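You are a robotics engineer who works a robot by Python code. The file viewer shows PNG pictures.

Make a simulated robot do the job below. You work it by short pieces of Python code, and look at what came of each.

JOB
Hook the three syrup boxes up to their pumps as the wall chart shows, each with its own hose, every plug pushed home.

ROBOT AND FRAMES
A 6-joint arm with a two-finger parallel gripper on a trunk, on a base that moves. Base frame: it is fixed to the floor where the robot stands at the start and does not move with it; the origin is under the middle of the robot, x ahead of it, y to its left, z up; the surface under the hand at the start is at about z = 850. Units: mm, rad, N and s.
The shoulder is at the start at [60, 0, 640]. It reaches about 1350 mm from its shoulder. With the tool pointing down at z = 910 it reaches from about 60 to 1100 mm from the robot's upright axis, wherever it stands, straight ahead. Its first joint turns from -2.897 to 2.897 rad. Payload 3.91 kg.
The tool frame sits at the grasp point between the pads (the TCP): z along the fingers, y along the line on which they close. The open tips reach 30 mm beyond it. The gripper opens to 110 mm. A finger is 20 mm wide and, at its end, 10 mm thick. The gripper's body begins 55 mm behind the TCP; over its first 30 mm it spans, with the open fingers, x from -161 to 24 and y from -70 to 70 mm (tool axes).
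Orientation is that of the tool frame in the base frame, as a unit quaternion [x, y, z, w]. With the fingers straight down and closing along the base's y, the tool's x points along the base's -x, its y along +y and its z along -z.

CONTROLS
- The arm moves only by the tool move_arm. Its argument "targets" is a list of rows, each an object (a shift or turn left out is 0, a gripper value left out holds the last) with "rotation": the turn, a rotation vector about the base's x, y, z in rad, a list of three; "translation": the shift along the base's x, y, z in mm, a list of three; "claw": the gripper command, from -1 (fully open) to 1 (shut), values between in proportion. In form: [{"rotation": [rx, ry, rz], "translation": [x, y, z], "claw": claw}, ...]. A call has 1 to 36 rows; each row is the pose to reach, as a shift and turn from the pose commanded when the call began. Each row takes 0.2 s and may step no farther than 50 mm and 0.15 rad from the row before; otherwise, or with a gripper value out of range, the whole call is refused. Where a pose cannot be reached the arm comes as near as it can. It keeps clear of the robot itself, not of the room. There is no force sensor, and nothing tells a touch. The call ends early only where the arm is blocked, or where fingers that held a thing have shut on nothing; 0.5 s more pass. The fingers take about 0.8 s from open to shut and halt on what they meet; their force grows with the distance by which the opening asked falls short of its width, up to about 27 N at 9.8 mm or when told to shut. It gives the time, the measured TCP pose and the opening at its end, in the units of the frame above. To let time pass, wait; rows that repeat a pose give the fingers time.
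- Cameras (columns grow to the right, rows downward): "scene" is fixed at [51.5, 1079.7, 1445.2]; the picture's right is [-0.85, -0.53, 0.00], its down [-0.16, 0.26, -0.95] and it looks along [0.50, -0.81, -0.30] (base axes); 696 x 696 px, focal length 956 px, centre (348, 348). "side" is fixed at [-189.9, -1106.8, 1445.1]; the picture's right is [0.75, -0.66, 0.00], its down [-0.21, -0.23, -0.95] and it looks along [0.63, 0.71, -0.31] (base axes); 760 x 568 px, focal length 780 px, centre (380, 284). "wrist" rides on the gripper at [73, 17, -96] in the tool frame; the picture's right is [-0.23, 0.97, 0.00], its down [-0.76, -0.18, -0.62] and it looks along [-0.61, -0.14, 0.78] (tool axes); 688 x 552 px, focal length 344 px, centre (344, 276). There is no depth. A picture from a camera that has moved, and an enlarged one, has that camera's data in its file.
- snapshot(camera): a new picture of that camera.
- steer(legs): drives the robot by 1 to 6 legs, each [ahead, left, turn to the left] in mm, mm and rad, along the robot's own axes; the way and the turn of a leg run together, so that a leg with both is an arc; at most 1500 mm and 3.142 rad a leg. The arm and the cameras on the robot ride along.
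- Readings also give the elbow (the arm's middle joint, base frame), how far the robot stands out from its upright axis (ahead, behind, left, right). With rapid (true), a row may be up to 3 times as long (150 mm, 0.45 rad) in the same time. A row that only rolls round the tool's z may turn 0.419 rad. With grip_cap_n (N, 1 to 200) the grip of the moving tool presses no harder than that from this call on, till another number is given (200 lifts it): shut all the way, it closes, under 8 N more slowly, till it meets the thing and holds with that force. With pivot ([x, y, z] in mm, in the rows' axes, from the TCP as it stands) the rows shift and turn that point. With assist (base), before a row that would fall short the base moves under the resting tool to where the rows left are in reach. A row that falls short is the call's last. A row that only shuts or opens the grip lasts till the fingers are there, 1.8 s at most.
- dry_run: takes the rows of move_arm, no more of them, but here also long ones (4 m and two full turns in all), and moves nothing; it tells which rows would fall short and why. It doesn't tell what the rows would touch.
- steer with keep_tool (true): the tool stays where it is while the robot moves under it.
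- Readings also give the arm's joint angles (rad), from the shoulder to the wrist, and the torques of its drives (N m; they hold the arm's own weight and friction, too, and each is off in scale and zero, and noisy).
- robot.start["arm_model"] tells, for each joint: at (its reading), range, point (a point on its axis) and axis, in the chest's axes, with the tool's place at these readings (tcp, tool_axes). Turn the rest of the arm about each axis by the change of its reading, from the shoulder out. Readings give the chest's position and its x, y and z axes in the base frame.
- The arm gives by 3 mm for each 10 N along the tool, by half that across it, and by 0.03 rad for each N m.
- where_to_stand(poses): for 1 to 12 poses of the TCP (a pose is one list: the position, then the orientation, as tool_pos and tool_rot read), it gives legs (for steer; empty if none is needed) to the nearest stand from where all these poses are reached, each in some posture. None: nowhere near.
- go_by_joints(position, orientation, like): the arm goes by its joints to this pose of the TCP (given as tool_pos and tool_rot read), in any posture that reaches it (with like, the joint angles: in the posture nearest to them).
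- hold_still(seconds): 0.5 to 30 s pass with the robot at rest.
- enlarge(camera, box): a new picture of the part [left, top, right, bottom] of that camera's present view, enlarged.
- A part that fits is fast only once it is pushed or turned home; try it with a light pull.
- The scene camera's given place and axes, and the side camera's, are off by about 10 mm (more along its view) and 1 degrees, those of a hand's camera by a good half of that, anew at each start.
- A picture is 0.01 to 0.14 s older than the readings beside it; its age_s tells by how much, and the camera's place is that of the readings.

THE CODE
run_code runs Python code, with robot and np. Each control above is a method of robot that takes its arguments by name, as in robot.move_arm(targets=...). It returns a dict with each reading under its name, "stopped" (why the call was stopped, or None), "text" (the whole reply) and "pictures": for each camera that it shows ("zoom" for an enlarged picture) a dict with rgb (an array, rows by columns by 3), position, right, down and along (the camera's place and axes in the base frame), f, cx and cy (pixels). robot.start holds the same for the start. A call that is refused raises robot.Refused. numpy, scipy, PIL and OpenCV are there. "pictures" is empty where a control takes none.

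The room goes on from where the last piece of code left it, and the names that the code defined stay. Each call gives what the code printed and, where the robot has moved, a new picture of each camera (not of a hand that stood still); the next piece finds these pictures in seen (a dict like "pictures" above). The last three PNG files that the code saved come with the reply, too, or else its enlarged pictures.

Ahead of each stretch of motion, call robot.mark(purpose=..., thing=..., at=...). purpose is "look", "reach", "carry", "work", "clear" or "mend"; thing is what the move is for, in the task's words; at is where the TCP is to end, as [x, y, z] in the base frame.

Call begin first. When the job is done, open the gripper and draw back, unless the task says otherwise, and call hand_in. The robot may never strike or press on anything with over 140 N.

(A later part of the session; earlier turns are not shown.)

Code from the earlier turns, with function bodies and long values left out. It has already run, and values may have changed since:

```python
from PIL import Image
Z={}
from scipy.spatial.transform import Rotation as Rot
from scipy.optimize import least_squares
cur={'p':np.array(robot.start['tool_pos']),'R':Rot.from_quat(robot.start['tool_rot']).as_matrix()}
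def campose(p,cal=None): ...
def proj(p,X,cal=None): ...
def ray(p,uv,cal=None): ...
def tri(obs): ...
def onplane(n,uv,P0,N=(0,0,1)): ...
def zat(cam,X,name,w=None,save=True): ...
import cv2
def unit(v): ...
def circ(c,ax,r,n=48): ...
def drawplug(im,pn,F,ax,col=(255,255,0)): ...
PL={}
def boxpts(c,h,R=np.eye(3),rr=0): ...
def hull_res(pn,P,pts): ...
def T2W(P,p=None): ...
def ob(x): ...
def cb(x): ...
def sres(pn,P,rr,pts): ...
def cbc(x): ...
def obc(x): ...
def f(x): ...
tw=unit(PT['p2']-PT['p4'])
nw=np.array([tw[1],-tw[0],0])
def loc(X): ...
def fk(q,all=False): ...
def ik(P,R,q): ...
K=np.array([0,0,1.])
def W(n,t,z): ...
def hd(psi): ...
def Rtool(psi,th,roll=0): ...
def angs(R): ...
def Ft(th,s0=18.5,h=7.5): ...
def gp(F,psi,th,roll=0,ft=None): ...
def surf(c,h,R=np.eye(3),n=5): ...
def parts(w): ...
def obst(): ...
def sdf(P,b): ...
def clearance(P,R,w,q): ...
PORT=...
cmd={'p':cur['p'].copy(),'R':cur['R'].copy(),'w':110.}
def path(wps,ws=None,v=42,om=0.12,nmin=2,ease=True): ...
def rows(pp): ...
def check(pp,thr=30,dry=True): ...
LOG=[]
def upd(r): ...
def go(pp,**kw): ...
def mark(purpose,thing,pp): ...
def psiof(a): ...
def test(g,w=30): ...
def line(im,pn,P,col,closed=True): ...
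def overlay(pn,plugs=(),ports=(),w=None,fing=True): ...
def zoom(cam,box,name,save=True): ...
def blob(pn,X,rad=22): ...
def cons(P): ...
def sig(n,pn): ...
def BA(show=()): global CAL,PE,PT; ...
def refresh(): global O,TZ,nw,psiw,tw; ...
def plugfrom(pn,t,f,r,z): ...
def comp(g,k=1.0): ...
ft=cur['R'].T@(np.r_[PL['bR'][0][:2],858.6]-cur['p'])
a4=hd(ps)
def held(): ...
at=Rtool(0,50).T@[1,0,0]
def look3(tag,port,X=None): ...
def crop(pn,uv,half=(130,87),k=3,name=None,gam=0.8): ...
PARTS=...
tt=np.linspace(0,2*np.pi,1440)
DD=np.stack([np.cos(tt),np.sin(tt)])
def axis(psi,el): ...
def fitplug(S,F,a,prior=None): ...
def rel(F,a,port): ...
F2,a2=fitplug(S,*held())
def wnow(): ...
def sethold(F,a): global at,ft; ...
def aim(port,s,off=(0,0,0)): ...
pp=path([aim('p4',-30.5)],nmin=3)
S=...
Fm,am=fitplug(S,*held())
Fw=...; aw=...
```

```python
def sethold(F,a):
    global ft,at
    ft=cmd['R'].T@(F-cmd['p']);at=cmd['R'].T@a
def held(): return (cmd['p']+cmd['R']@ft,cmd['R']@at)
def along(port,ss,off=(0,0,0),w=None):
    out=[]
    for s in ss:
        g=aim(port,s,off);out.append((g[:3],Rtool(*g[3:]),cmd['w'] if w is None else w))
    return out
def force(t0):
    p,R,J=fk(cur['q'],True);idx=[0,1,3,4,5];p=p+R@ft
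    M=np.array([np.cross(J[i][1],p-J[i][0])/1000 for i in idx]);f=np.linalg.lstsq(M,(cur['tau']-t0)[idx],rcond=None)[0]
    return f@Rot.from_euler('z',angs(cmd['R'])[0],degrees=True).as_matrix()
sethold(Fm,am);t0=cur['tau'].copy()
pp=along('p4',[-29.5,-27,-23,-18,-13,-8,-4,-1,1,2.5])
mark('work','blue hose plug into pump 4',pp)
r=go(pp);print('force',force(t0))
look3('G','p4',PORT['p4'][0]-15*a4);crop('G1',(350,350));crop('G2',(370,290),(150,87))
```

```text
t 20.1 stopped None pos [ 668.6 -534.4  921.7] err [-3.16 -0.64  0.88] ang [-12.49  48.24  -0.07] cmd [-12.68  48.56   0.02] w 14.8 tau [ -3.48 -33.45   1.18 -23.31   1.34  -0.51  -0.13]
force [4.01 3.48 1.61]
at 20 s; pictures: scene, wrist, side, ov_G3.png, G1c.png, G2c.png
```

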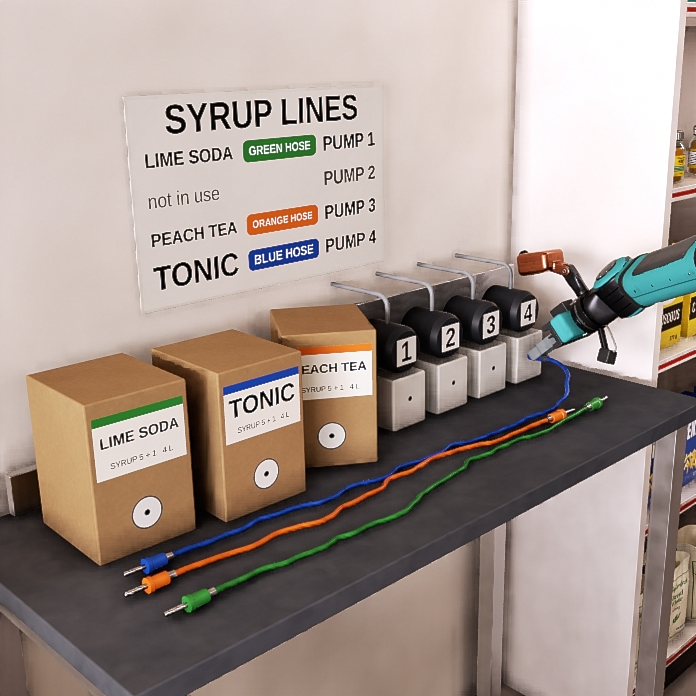

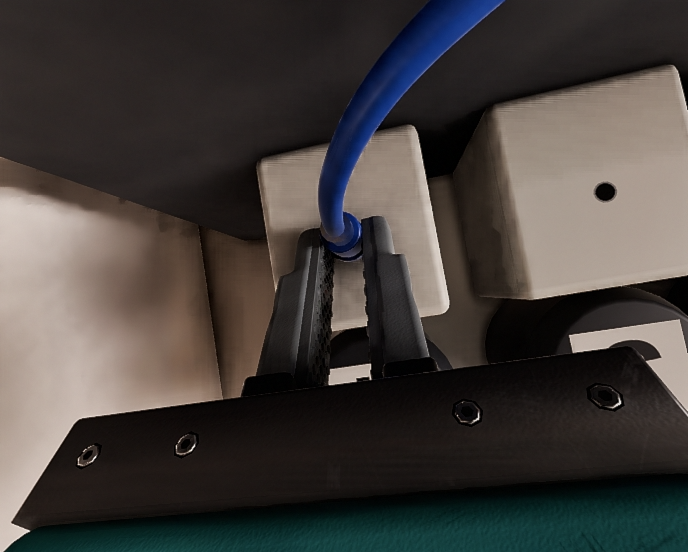

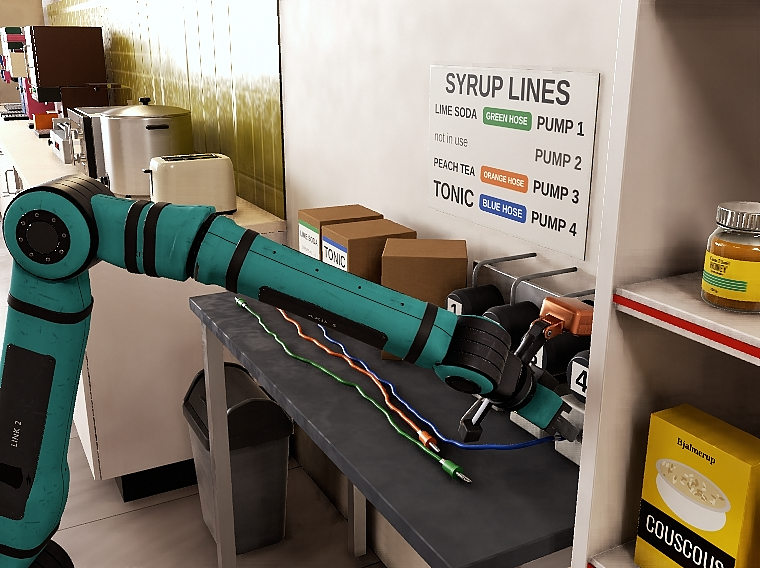

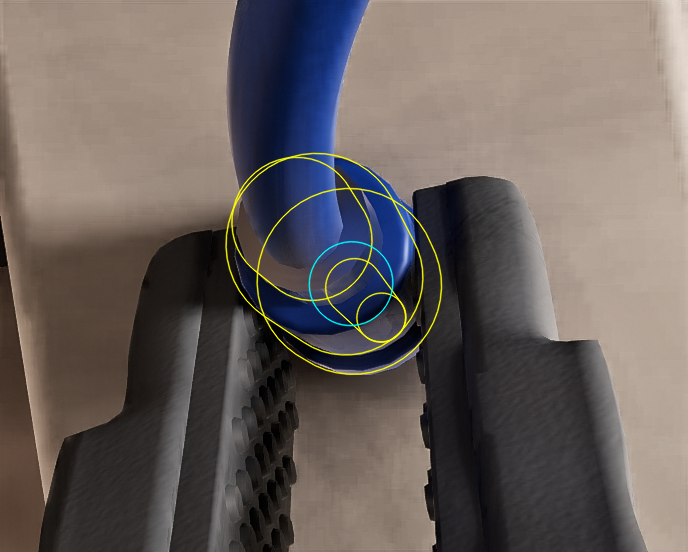

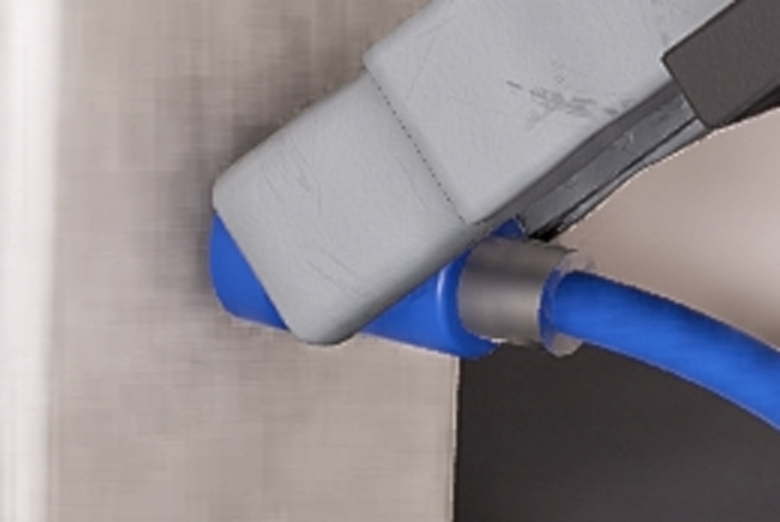

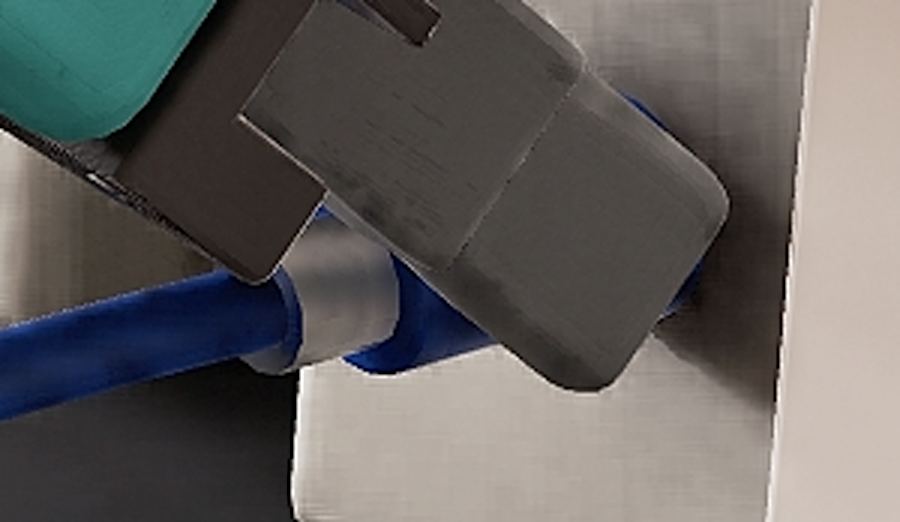

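```python
S={'G1c':dict(fl=[(209,260),(230,313),(280,329)],bo=[(362,332),(460,356)],fe=[(495,237),(575,250),(500,340),(560,356)],fr=[(540,310),(552,272)]),
'G2c':dict(fl=[(630,97),(690,295)],bo=[(385,374),(495,345)],fe=[(280,374),(345,357)],fr=[(303,330),(290,280)])}
Fm,am=fitplug(S,*held());rel(Fm,am,'p4')
print(LOG[-1]['text'])
```

```text
fit [ 701.96 -542.18  898.88  -13.41   -0.5 ] sd [0.11 0.16 0.11 0.33 0.25] rms 0.59 max 1.5
vs p4 tip (fwd,left,up) [28.27 -0.06 -0.26] flange [-0.22 -0.11 -0.01] yaw 0.11 elev -0.5 | in tool [-5.8  -0.35 40.75] [-0.6594, -0.016, 0.7517]
clock: 20.1
tool_pos: [668.6, -534.4, 921.7]
tool_rot: [0.099, 0.907, -0.045, 0.406]
width: 14.8
joint angles: [0.827, 0.176, 0.0, 1.763, 0.817, 0.621, -1.148]
joint torques: [-3.48, -33.45, 1.18, -23.31, 1.34, -0.51, -0.13]
elbow: [160.4, -108.8, 1214.9]
joints allow a turn about the tool's z of: [4.189, -1.745]
robot x, y, heading: [-3.4, 1.8, 0.001]
stands out: [728.0, 305.0, 305.0, 583.0]
chest position: [62.7, -0.5, 639.3]
chest axes: [[1.0, 0.0, -0.0023], [0.0001, 1.0, 0.0021], [0.0023, -0.0021, 1.0]]
at 20 s; pictures: none, as the robot has not moved
```

```python
def shift(pa,pb,uv,h=(22,22),m=25):
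    A=Z[pa]['rgb'];B=Z[pb]['rgb'];u,v=int(uv[0]),int(uv[1])
    T=A[v-h[1]:v+h[1],u-h[0]:u+h[0]];I=B[v-h[1]-m:v+h[1]+m,u-h[0]-m:u+h[0]+m]
    T=cv2.resize(T,None,fx=4,fy=4,interpolation=cv2.INTER_CUBIC);I=cv2.resize(I,None,fx=4,fy=4,interpolation=cv2.INTER_CUBIC)
    _,mx,_,l=cv2.minMaxLoc(cv2.matchTemplate(I,T,cv2.TM_CCOEFF_NORMED));return np.array(l)/4-m,round(mx,2)
def axshift(pa,pb,port,s=-31,dz=-3):
    P,ps=PORT[port];a=hd(ps);X=P+s*a+dz*K;d,q=shift(pa,pb,proj(pa,X),(16,14));e=proj(pa,X+a)-proj(pa,X);return round(float(d@e/(e@e)),2),q
def pair(names,out,X,half=(110,70),k=2):
    ims=[]
    for row in names:
        rr=[]
        for pn in row:
            u,v=proj(pn,X).astype(int);rr.append(cv2.resize(Z[pn]['rgb'][v-half[1]:v+half[1],u-half[0]:u+half[0]],None,fx=k,fy=k,interpolation=cv2.INTER_CUBIC))
        ims.append(np.hstack(rr))
    Image.fromarray(np.vstack(ims)).save(out)
X=PORT['p4'][0]-15*a4
pp=along('p4',[4,5.5]);mark('work','blue hose plug into pump 4',pp);r=go(pp);print('force',force(t0))
zat('scene',X,'H1',save=False);zat('side',X,'H2',save=False);print(axshift('G1','H1','p4'),axshift('G2','H2','p4'))
pp=along('p4',[2,-0.5,-2]);mark('work','light pull on blue plug in pump 4',pp);r=go(pp);print('force',force(t0))
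zat('scene',X,'I1',save=False);zat('side',X,'I2',save=False);print(axshift('G1','I1','p4'),axshift('G2','I2','p4'))
pair([['G1','G2'],['H1','H2'],['I1','I2']],'cmp.png',X)
```

```text
t 20.8 stopped None pos [ 670.9 -534.4  922.1] err [-3.78  0.06  1.28] ang [-12.8   48.22   0.07] cmd [-12.68  48.56   0.02] w 14.8 tau [ -5.14 -31.78   0.95 -25.89   1.8   -1.3   -0.09]
force [11.7   1.71  1.94]
(0.68, 0.94) (0.72, 0.97)
t 21.7 stopped None pos [ 670.8 -533.6  921.7] err [ 3.41 -0.89  0.88] ang [-12.85  48.85   0.03] cmd [-12.68  48.56   0.02] w 14.8 tau [  0.73 -35.13   1.57 -18.27  -0.36   0.99   0.05]
force [-9.99  5.07 -0.28]
(0.46, 0.91) (0.32, 0.95)
at 22 s; pictures: scene, wrist, side, cmp.png
```

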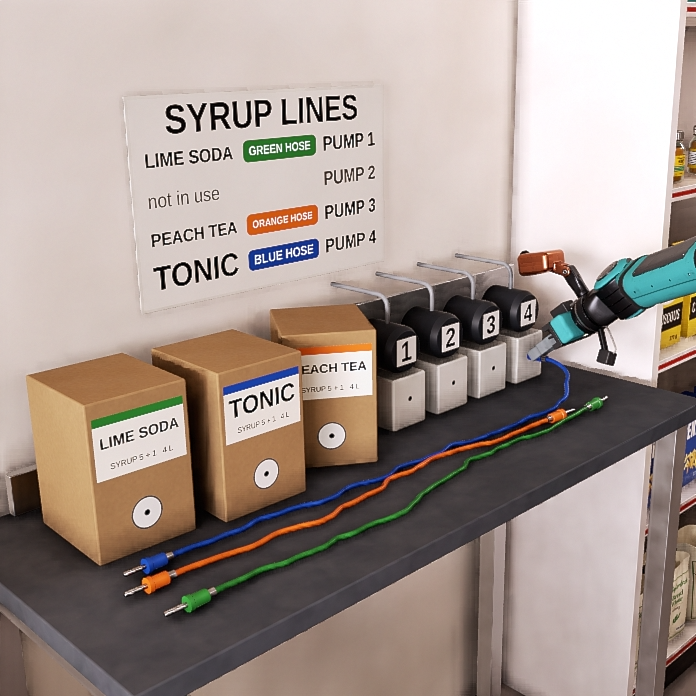

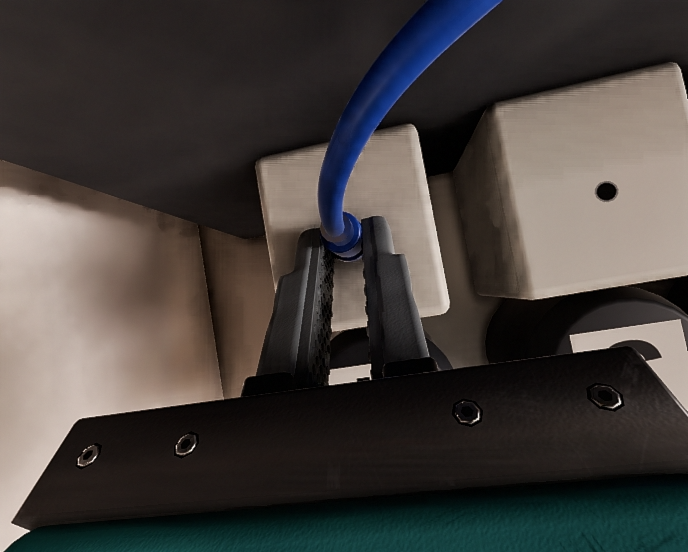

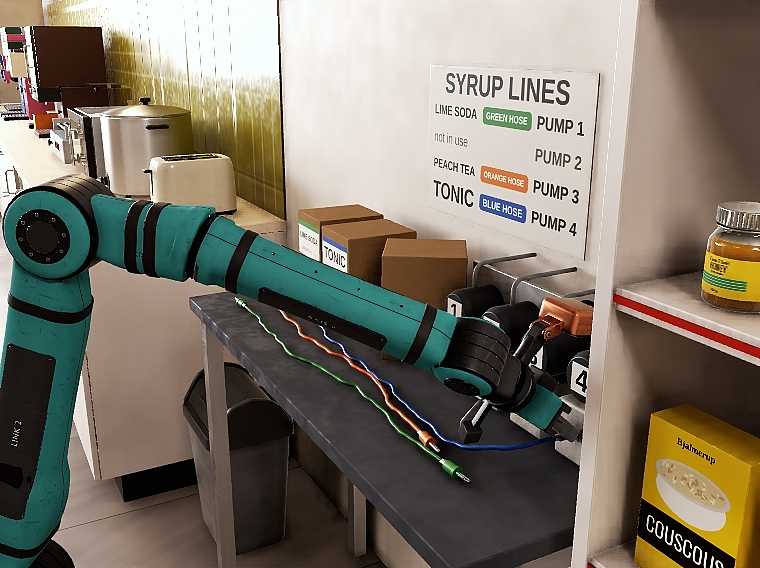

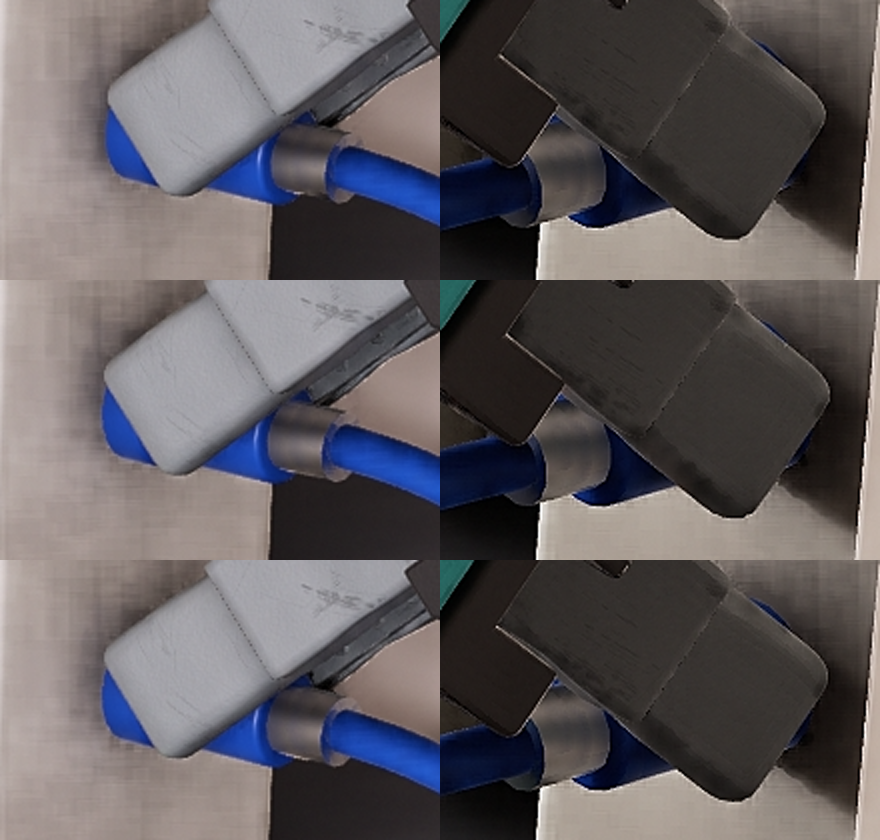

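```python
Xo=tri([('scene0',(560,415)),('side0',(427,440))]);print(Xo,loc(Xo))
zat('scene',Xo+20*tw,'J1');zat('side',Xo+20*tw,'J2');zoom('side',[330,320,570,500],'J3')
```

```text
[ 575.43 -368.13  860.53] [-163.93  139.54  860.53]
at 22 s; pictures: J1.png, J2.png, J3.png
```

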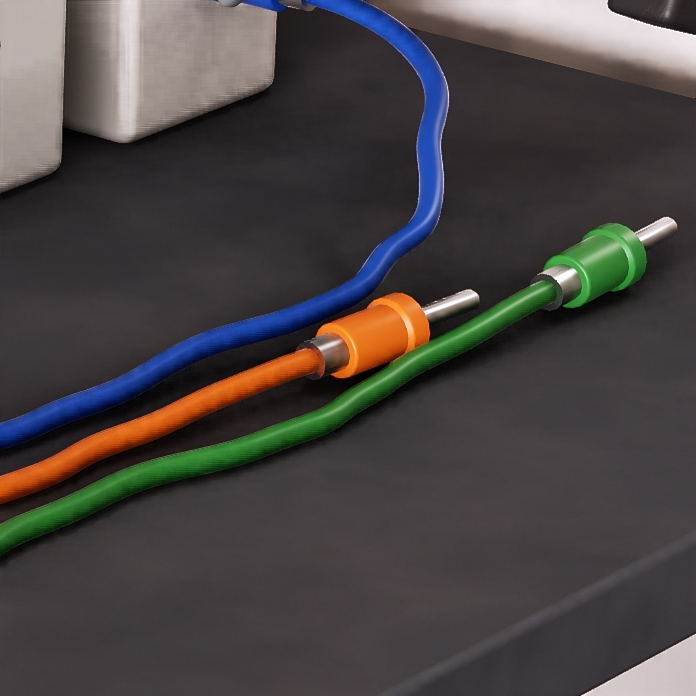

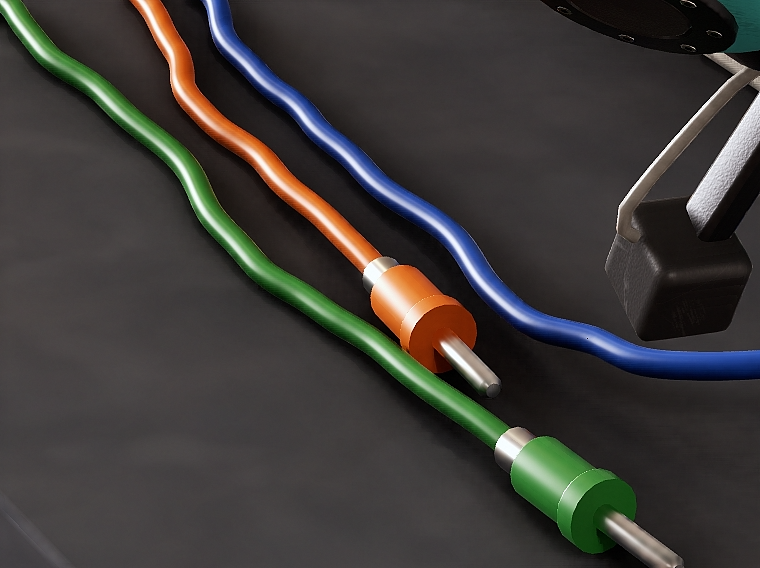

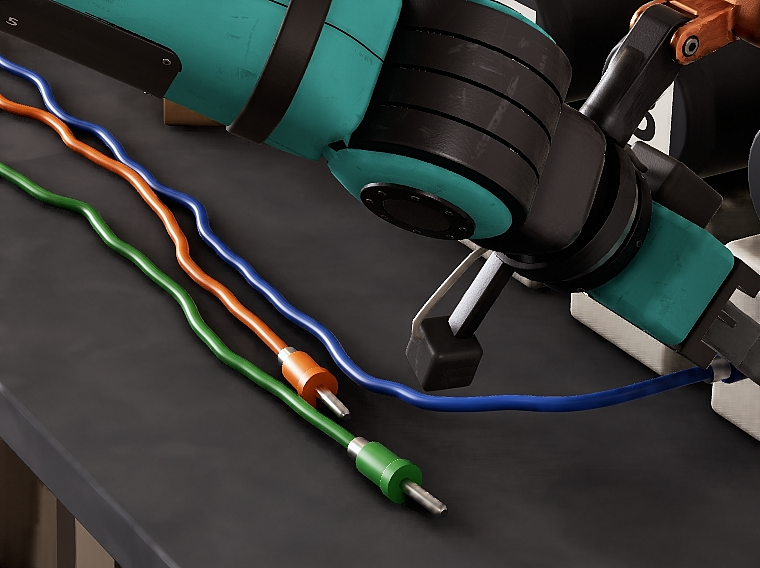

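```python
def plug2(obs):
    S={pn:{s:uv for s,uv in zip((28.5,0,-38),q) if uv is not None} for pn,q in obs.items()}
    pn=list(obs)[0];t=onplane(pn,obs[pn][0],859);rr=onplane(pn,obs[pn][2],859);a=unit(t-rr)
    return fitplug(S,t-28.5*a,a,lambda F,a:[(F[2]-859)/1,(a[2]-.015)/.02])
print(PL['gR'],psiof(PL['gR'][1]))
F,a=plug2({'J1':[(672,224),None,(549,292)],'J2':[None,(607,519),(509,447)]})
F[2]=857.8;ps=psiof(a)
g0=aim('p4',1.0);rel_=[(g0[:3],cmd['R'].copy(),38.)]
mark('clear','blue hose plug in pump 4',rel_);r=go(rel_)
g1=g0.copy();g1[:3]+=32*K-18*a4
pp=path([g1,gp(W(-110,25,928),-62,50),gp(F+28*K,ps,50),gp(F,ps,50)],[38,38,36,36]);pp.append((pp[-1][0],pp[-1][1],0.))
check(pp,dry=False)
```

```text
(array([ 541.71, -463.52,  859.22]), array([-0.19, -0.98,  0.  ])) -101.15238758079407
fit [ 542.14 -463.31  858.83 -101.33    1.57] sd [0.19 0.24 0.18 0.36 0.33] rms 1.52 max 2.6
t 22.6 stopped None pos [ 670.4 -532.1  919.7] err [ 0.1   1.31 -1.12] ang [-12.69  48.69   0.07] cmd [-12.68  48.56   0.02] w 37.9 tau [  0.84 -34.62   1.06 -22.07   0.65  -0.33  -0.08]
18 rows; q end [ 0.49  0.06  0.    2.   -1.01  1.05  1.81] max dq [0.04 0.05 0.   0.05 0.33 0.1  0.41]
[(('fing', 'table'), np.float64(0.4), 16), (('fing', 'p4'), np.float64(10.8), 0), (('cam', 'table'), np.float64(22.3), 16)]
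at 23 s; pictures: scene, wrist, side
```

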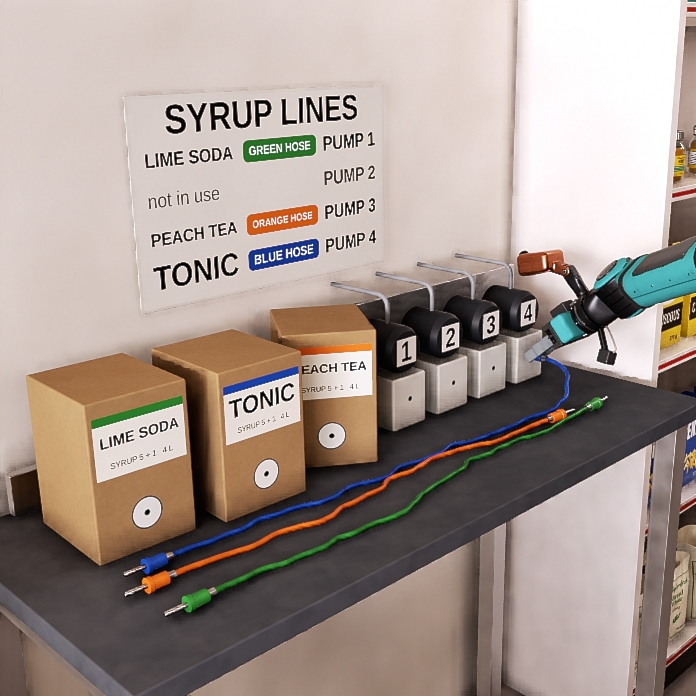

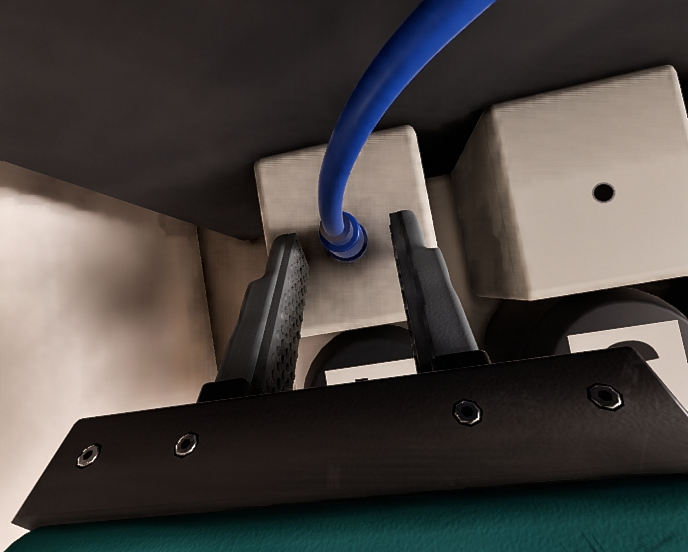

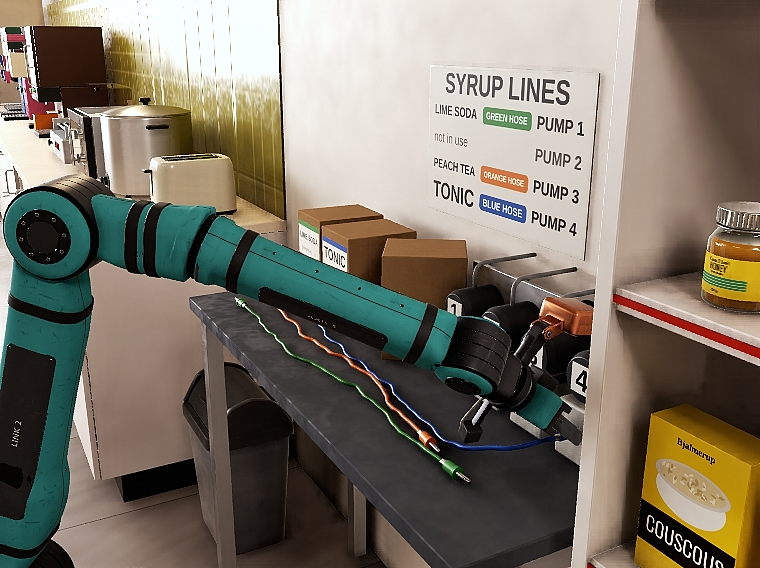

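```python
PL['gR']=(F.copy(),a.copy())
mark('reach','green hose plug (pump end)',pp);r=go(pp)
zoom('wrist',[265,175,425,303],'K3');zat('side',F,'K2');zat('side',PORT['p4'][0]-15*a4,'K4')
```

```text
t 27.0 stopped None pos [ 549.4 -427.6  878.4] err [0.37 1.34 1.16] ang [-101.26   49.97   -0.13] cmd [-101.33   50.      0.  ] w 14.6 tau [  0.34 -26.71   0.92 -20.29  -1.09   0.38  -0.08]
at 27 s; pictures: scene, wrist, side, K3.png, K2.png, K4.png
```

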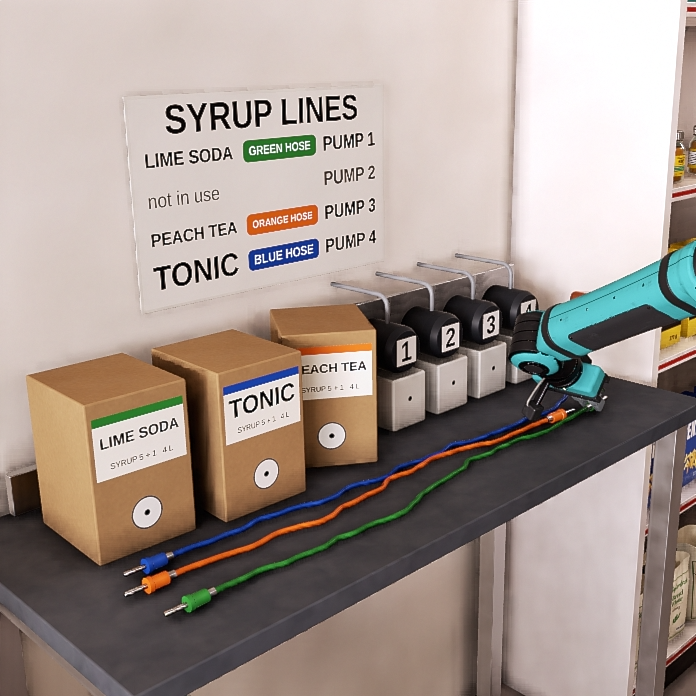

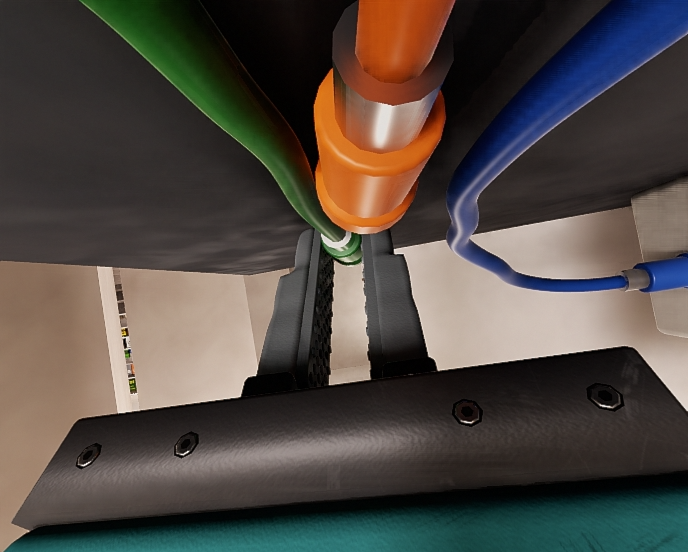

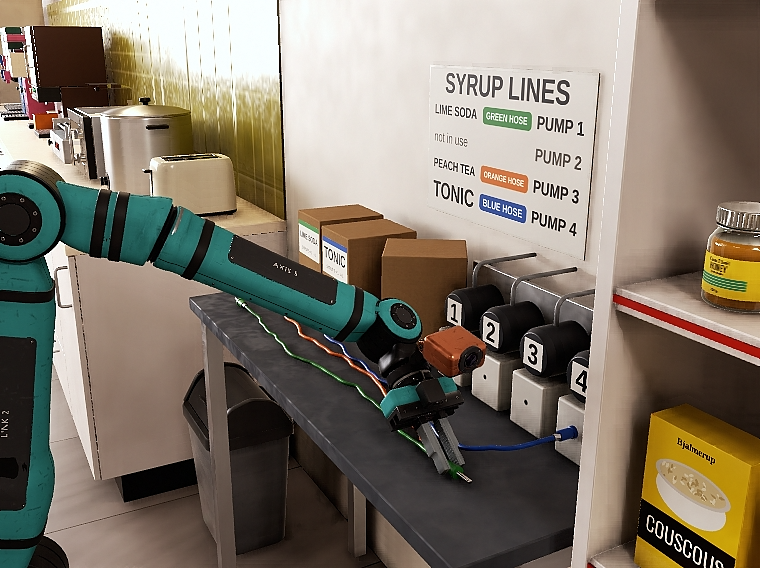

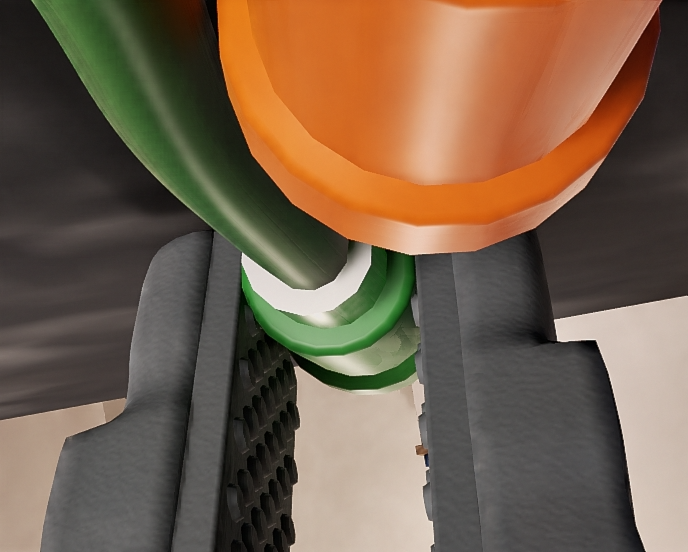

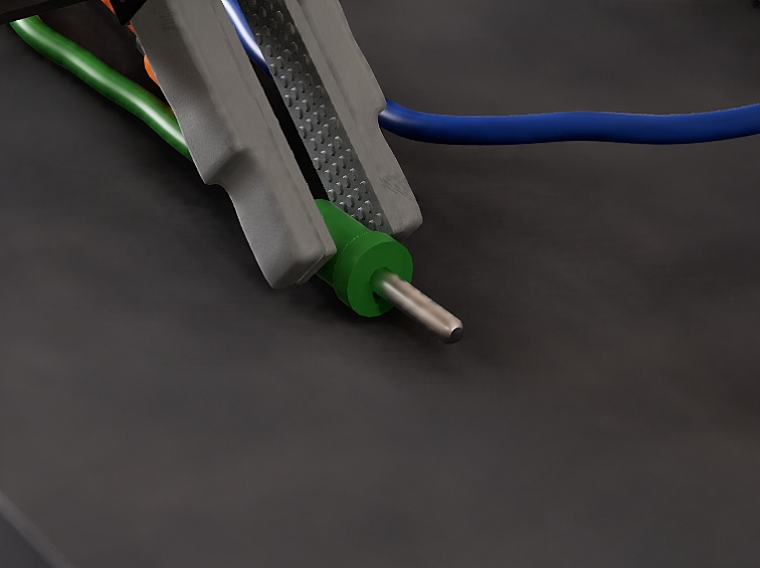

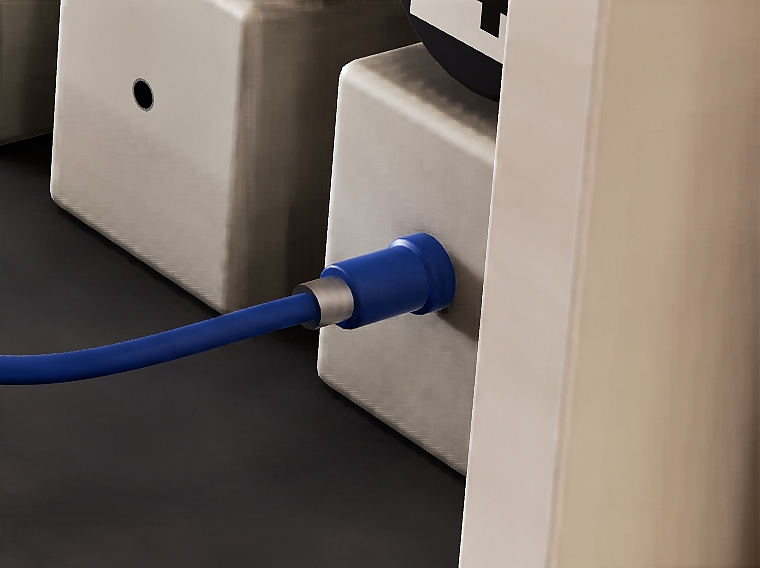

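```python
F0,a0=PL['gR'];sethold(F0,a0);ft[1]=0
P1,ps=PORT['p1'];a1=hd(ps)
pp=path([gp(F0+42*K+8*tw+4*nw,-97,50,0,ft),gp(W(-105,125,925),-58,49,0,ft),gp(W(-52,275,908),-21,48.7,0,ft),gp(P1-34*a1-0.7*K+0.8*tw,ps,48.7,0,ft)])
check(pp,dry=False)
mark('carry','green hose plug to pump 1',pp)
r=go(pp)
def look(tag,port,s=-30):
    X=PORT[port][0]+s*hd(PORT[port][1])
    zat('scene',X,tag+'1',save=False);zat('side',X,tag+'2',save=False);zoom('wrist',[288,192,403,284],tag+'3')
    for i in '12':
        sc=np.linalg.norm(proj(tag+i,X+K)-proj(tag+i,X));k=3 if sc<4.3 else 2
        crop(tag+i,proj(tag+i,X),(int(420/k),int(260/k)),k)
look('L','p1')
```

```text
16 rows; q end [ 0.32 -0.06  0.    2.05  0.22  0.31 -0.27] max dq [0.03 0.04 0.   0.02 0.2  0.08 0.25]
[(('fing', 'table'), np.float64(18.1), 0)]
t 30.9 stopped None pos [ 713.5 -203.6  918.7] err [0.61 0.56 0.13] ang [-13.46  48.48   0.02] cmd [-13.52  48.7    0.  ] w 14.5 tau [ -0.31 -21.78   1.22 -21.76  -0.01  -1.08  -0.01]
at 31 s; pictures: scene, wrist, side, L3.png, L1c.png, L2c.png
```

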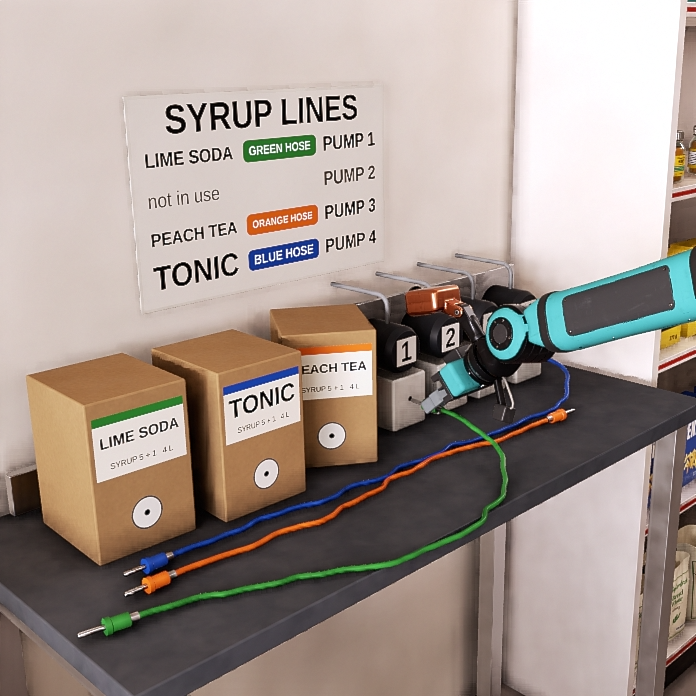

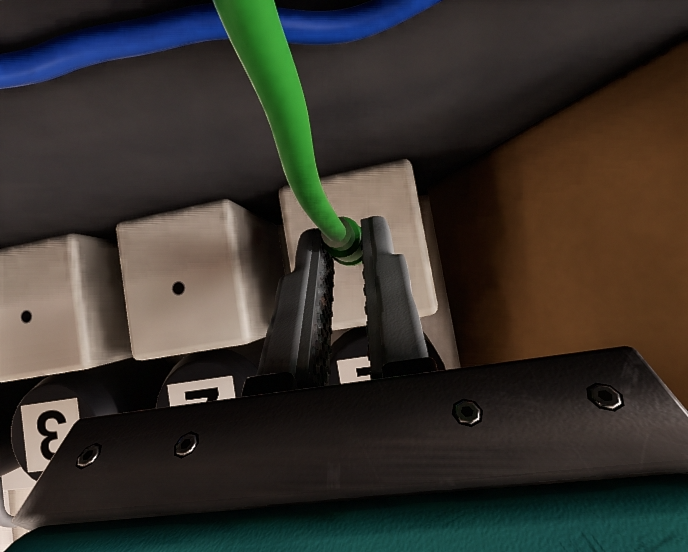

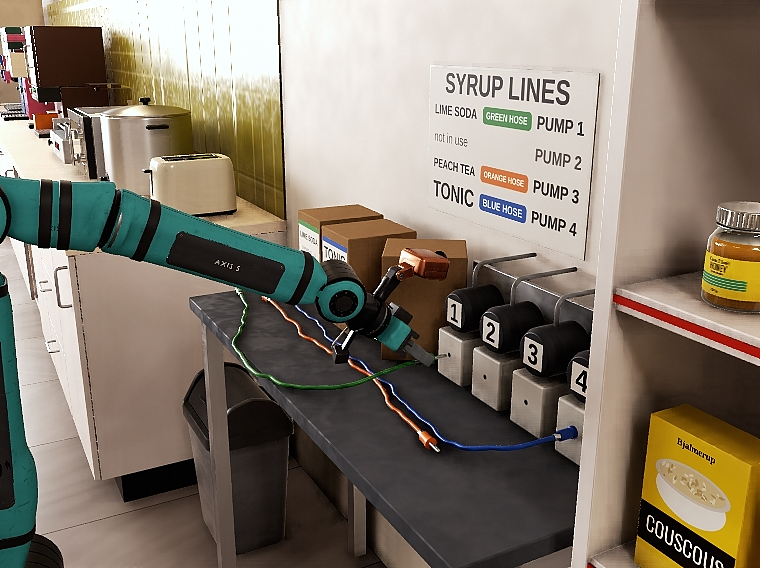

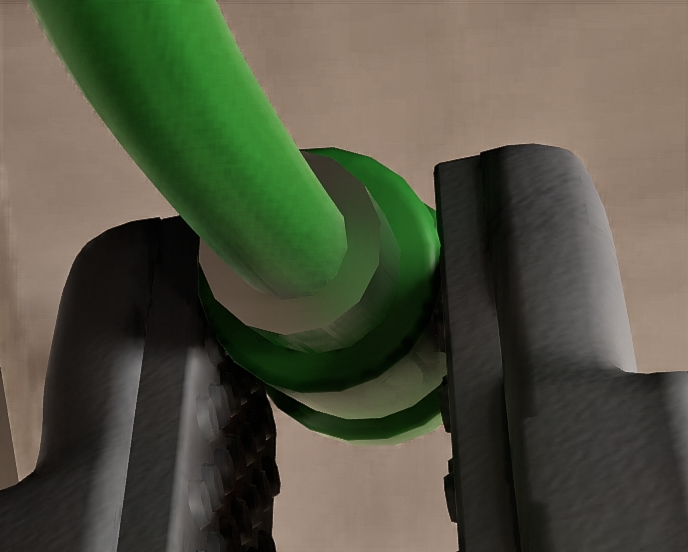

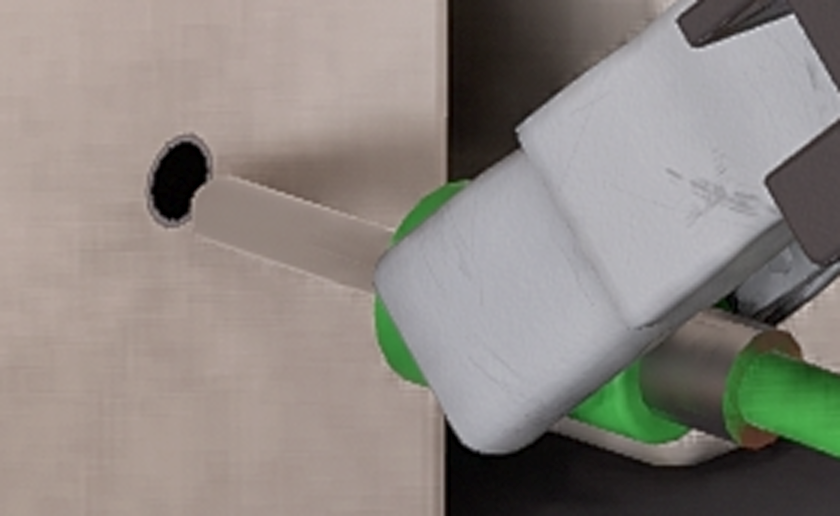

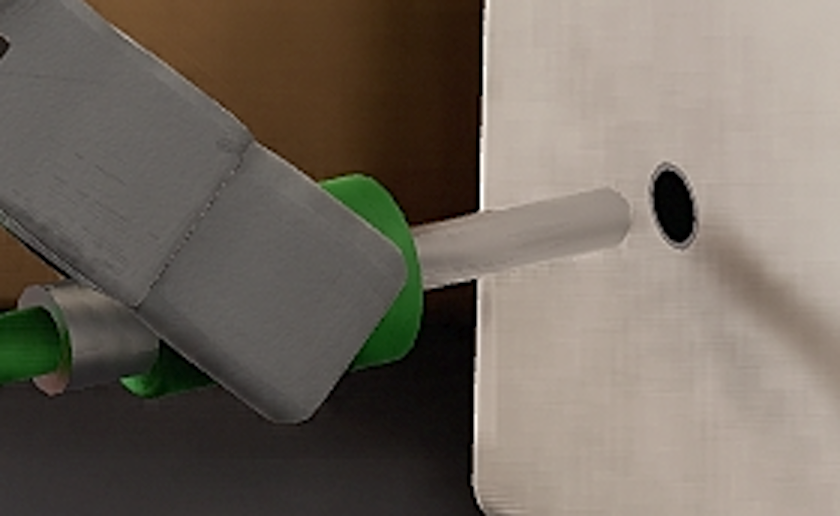

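```python
S={'L1c':dict(pin=[(230,174),(310,201),(390,230),(205,238),(290,266),(370,292),(193,207)],fl=[(455,182),(410,212),(376,330),(410,381)],bo=[(575,417),(650,443)],fe=[(715,309),(785,332),(695,429),(745,448)],fr=[(724,400),(742,350)]),
'L2c':dict(pin=[(420,226),(500,208),(605,187),(428,289),(520,268),(612,248),(631,215)],fl=[(355,174),(400,205),(422,290),(398,360)],bo=[(150,398),(210,386)],fe=[(40,285),(50,394),(115,383)],fr=[(18,305),(71,350)])}
Fm,am=fitplug(S,*held());rel(Fm,am,'p1');print(proj('L1c',P1),proj('L2c',P1))
print(loc(onplane('scene0',(80,636),859)),loc(onplane('scene0',(0,585),850)),loc(onplane('scene0',(130,690),850)),loc(onplane('scene0',(480,526),853)))
```

```text
fit [ 746.54 -211.16  898.44  -13.78    0.51] sd [0.07 0.08 0.05 0.16 0.1 ] rms 1.13 max 3.1
vs p1 tip (fwd,left,up) [-5.75  1.72 -0.35] flange [-34.25   1.86  -0.6 ] yaw -0.27 elev 0.51 | in tool [-7.29  0.33 38.81] [-0.6694, -0.0056, 0.7429]
[179.13 181.68] [673.51 205.87]
[-170.59 1026.83  859.  ] [   5.86 1036.29  850.  ] [-276.6  1031.39  850.  ] [-308.89  529.53  853.  ]
at 31 s; pictures: none, as the robot has not moved
```

```python
sethold(Fm,am);t0=cur['tau'].copy()
pp=along('p1',[-32.5,-30,-27,-22,-16,-10,-5,-1,2,4,5.5])
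mark('work','green hose plug into pump 1',pp)
r=go(pp);print('force',force(t0))
look('M','p1',-15)
```

```text
t 33.2 stopped None pos [ 747.4 -213.   920. ] err [-3.84  2.45  0.53] ang [-13.17  47.76   0.05] cmd [-13.25  48.19   0.  ] w 14.5 tau [  3.33 -22.48   1.44 -29.02   0.07  -3.67  -0.03]
force [10.74 -5.52  4.88]
at 33 s; pictures: scene, wrist, side, M3.png, M1c.png, M2c.png
```

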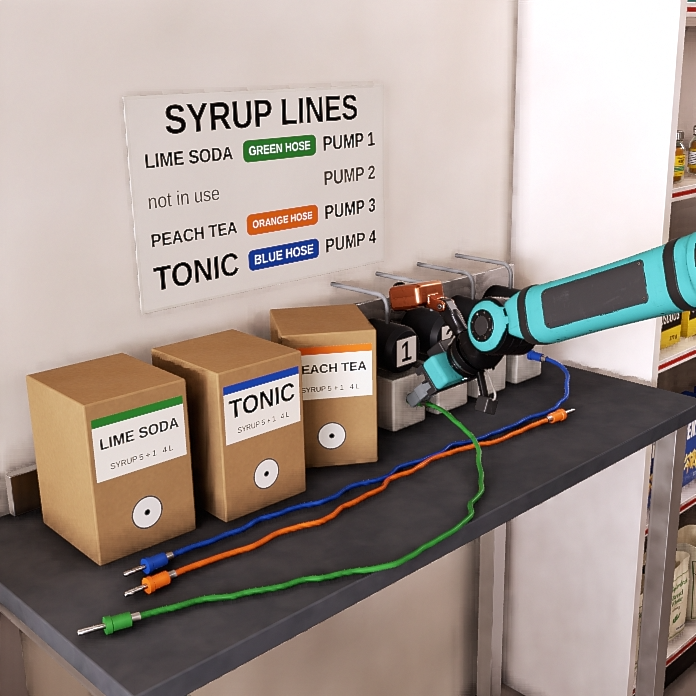

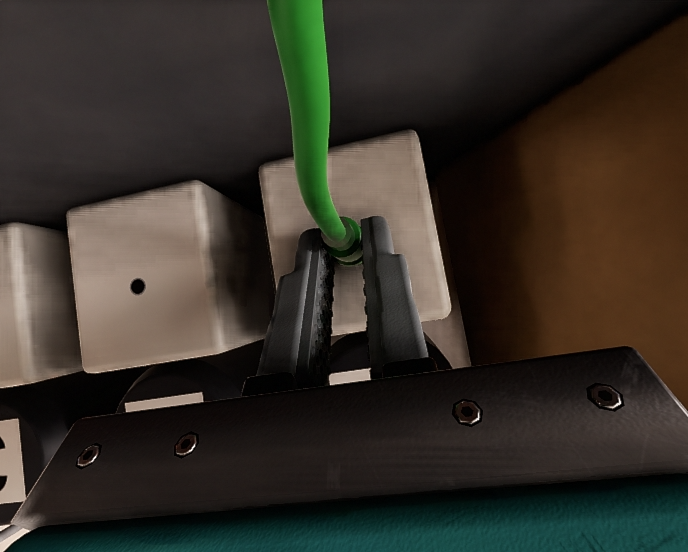

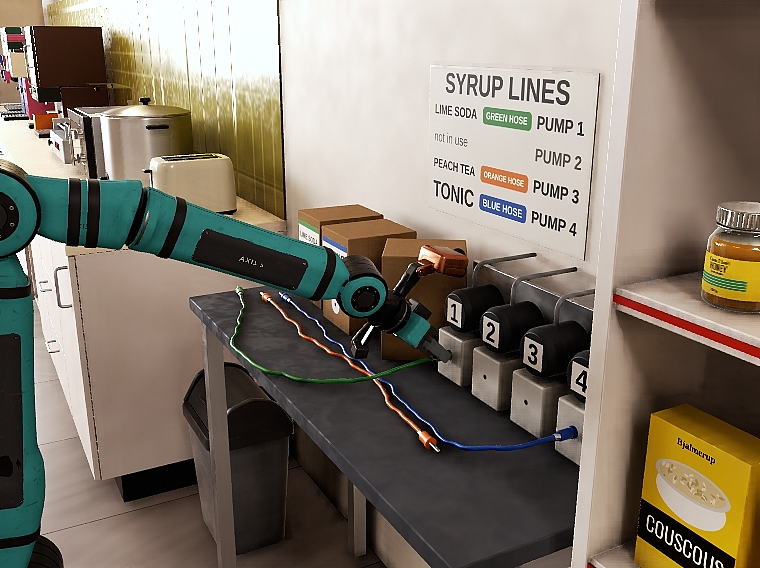

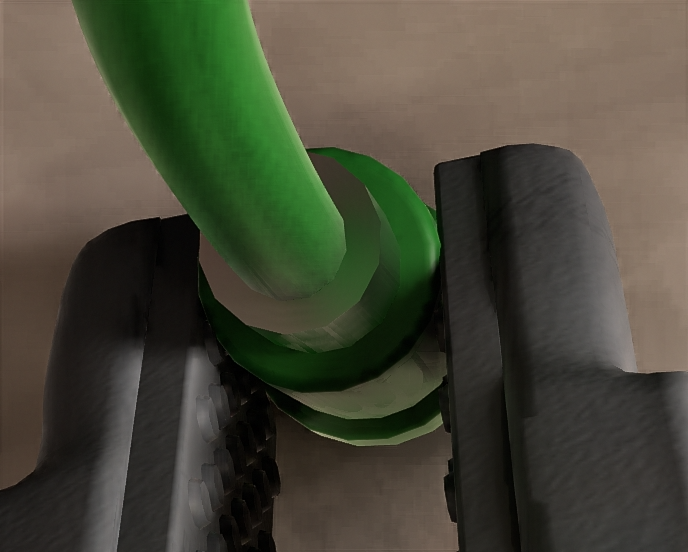

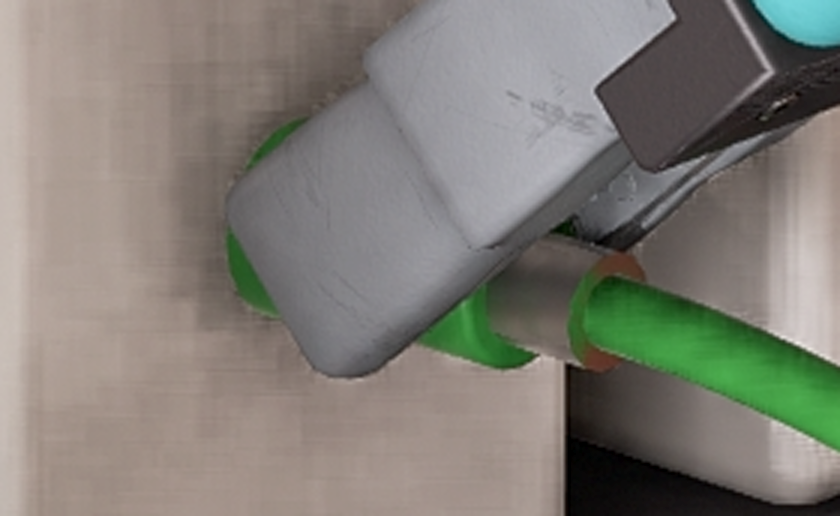

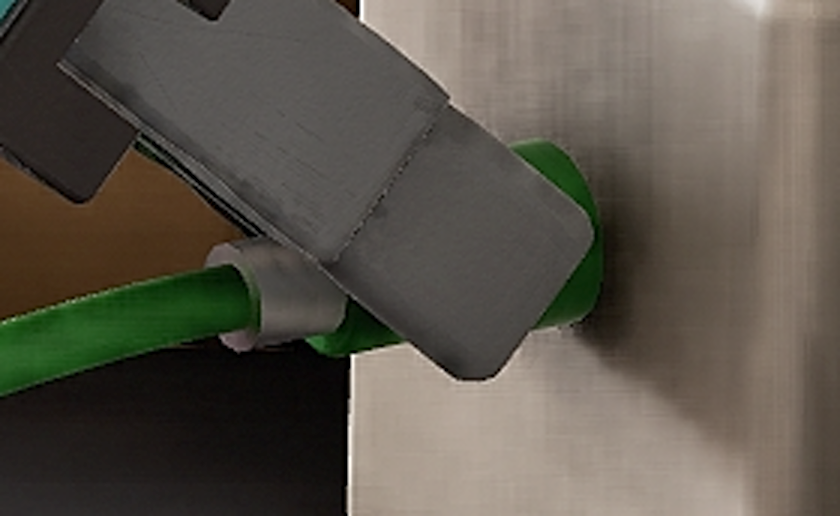

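```python
S={'M1c':dict(fl=[(300,118),(262,145),(227,255),(245,301),(275,317)],bo=[(425,345),(497,368)],fe=[(560,236),(625,253),(545,354),(595,372)],fr=[(568,325),(645,280)]),
'M2c':dict(fl=[(542,139),(585,180),(603,255),(578,321)],bo=[(335,357),(400,344)],fe=[(228,242),(240,352),(300,340)],fr=[(205,262),(260,310)])}
Fm,am=fitplug(S,*held());rel(Fm,am,'p1')
def pull(port,tag0,tag,thing,ss=(2,-0.5,-1.5)):
    pp=along(port,ss);mark('work',thing,pp);r=go(pp);print('force',force(t0))
    X=PORT[port][0]-15*hd(PORT[port][1])
    zat('scene',X,tag+'1',save=False);zat('side',X,tag+'2',save=False);print(axshift(tag0+'1',tag+'1',port),axshift(tag0+'2',tag+'2',port))
    pair([[tag0+'1',tag0+'2'],[tag+'1',tag+'2']],'cmp.png',X)
if (Fm-P1)@a1>0.1:
    pull('p1','M','N','light pull on green plug in pump 1')
    zat('scene',Xo+20*tw,'J1');zat('side',Xo+20*tw,'J2')
```

```text
fit [ 779.7  -221.22  899.25  -13.28   -0.42] sd [0.09 0.17 0.11 0.33 0.22] rms 0.73 max 1.6
vs p1 tip (fwd,left,up) [28.84 -0.06  0.01] flange [ 0.34 -0.18  0.21] yaw 0.23 elev -0.42 | in tool [-7.04 -0.67 38.61] [-0.6668, -0.0019, 0.7452]
t 33.9 stopped None pos [ 747.3 -213.   919.6] err [2.86 0.82 0.13] ang [-13.28  48.     0.13] cmd [-13.25  48.19   0.  ] w 14.5 tau [  2.96 -25.65   1.17 -22.73  -0.26  -1.6    0.09]
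force [-4.75 -4.08  3.59]
(-0.11, 0.97) (-0.07, 0.97)
at 34 s; pictures: scene, wrist, side, cmp.png, J1.png, J2.png
```

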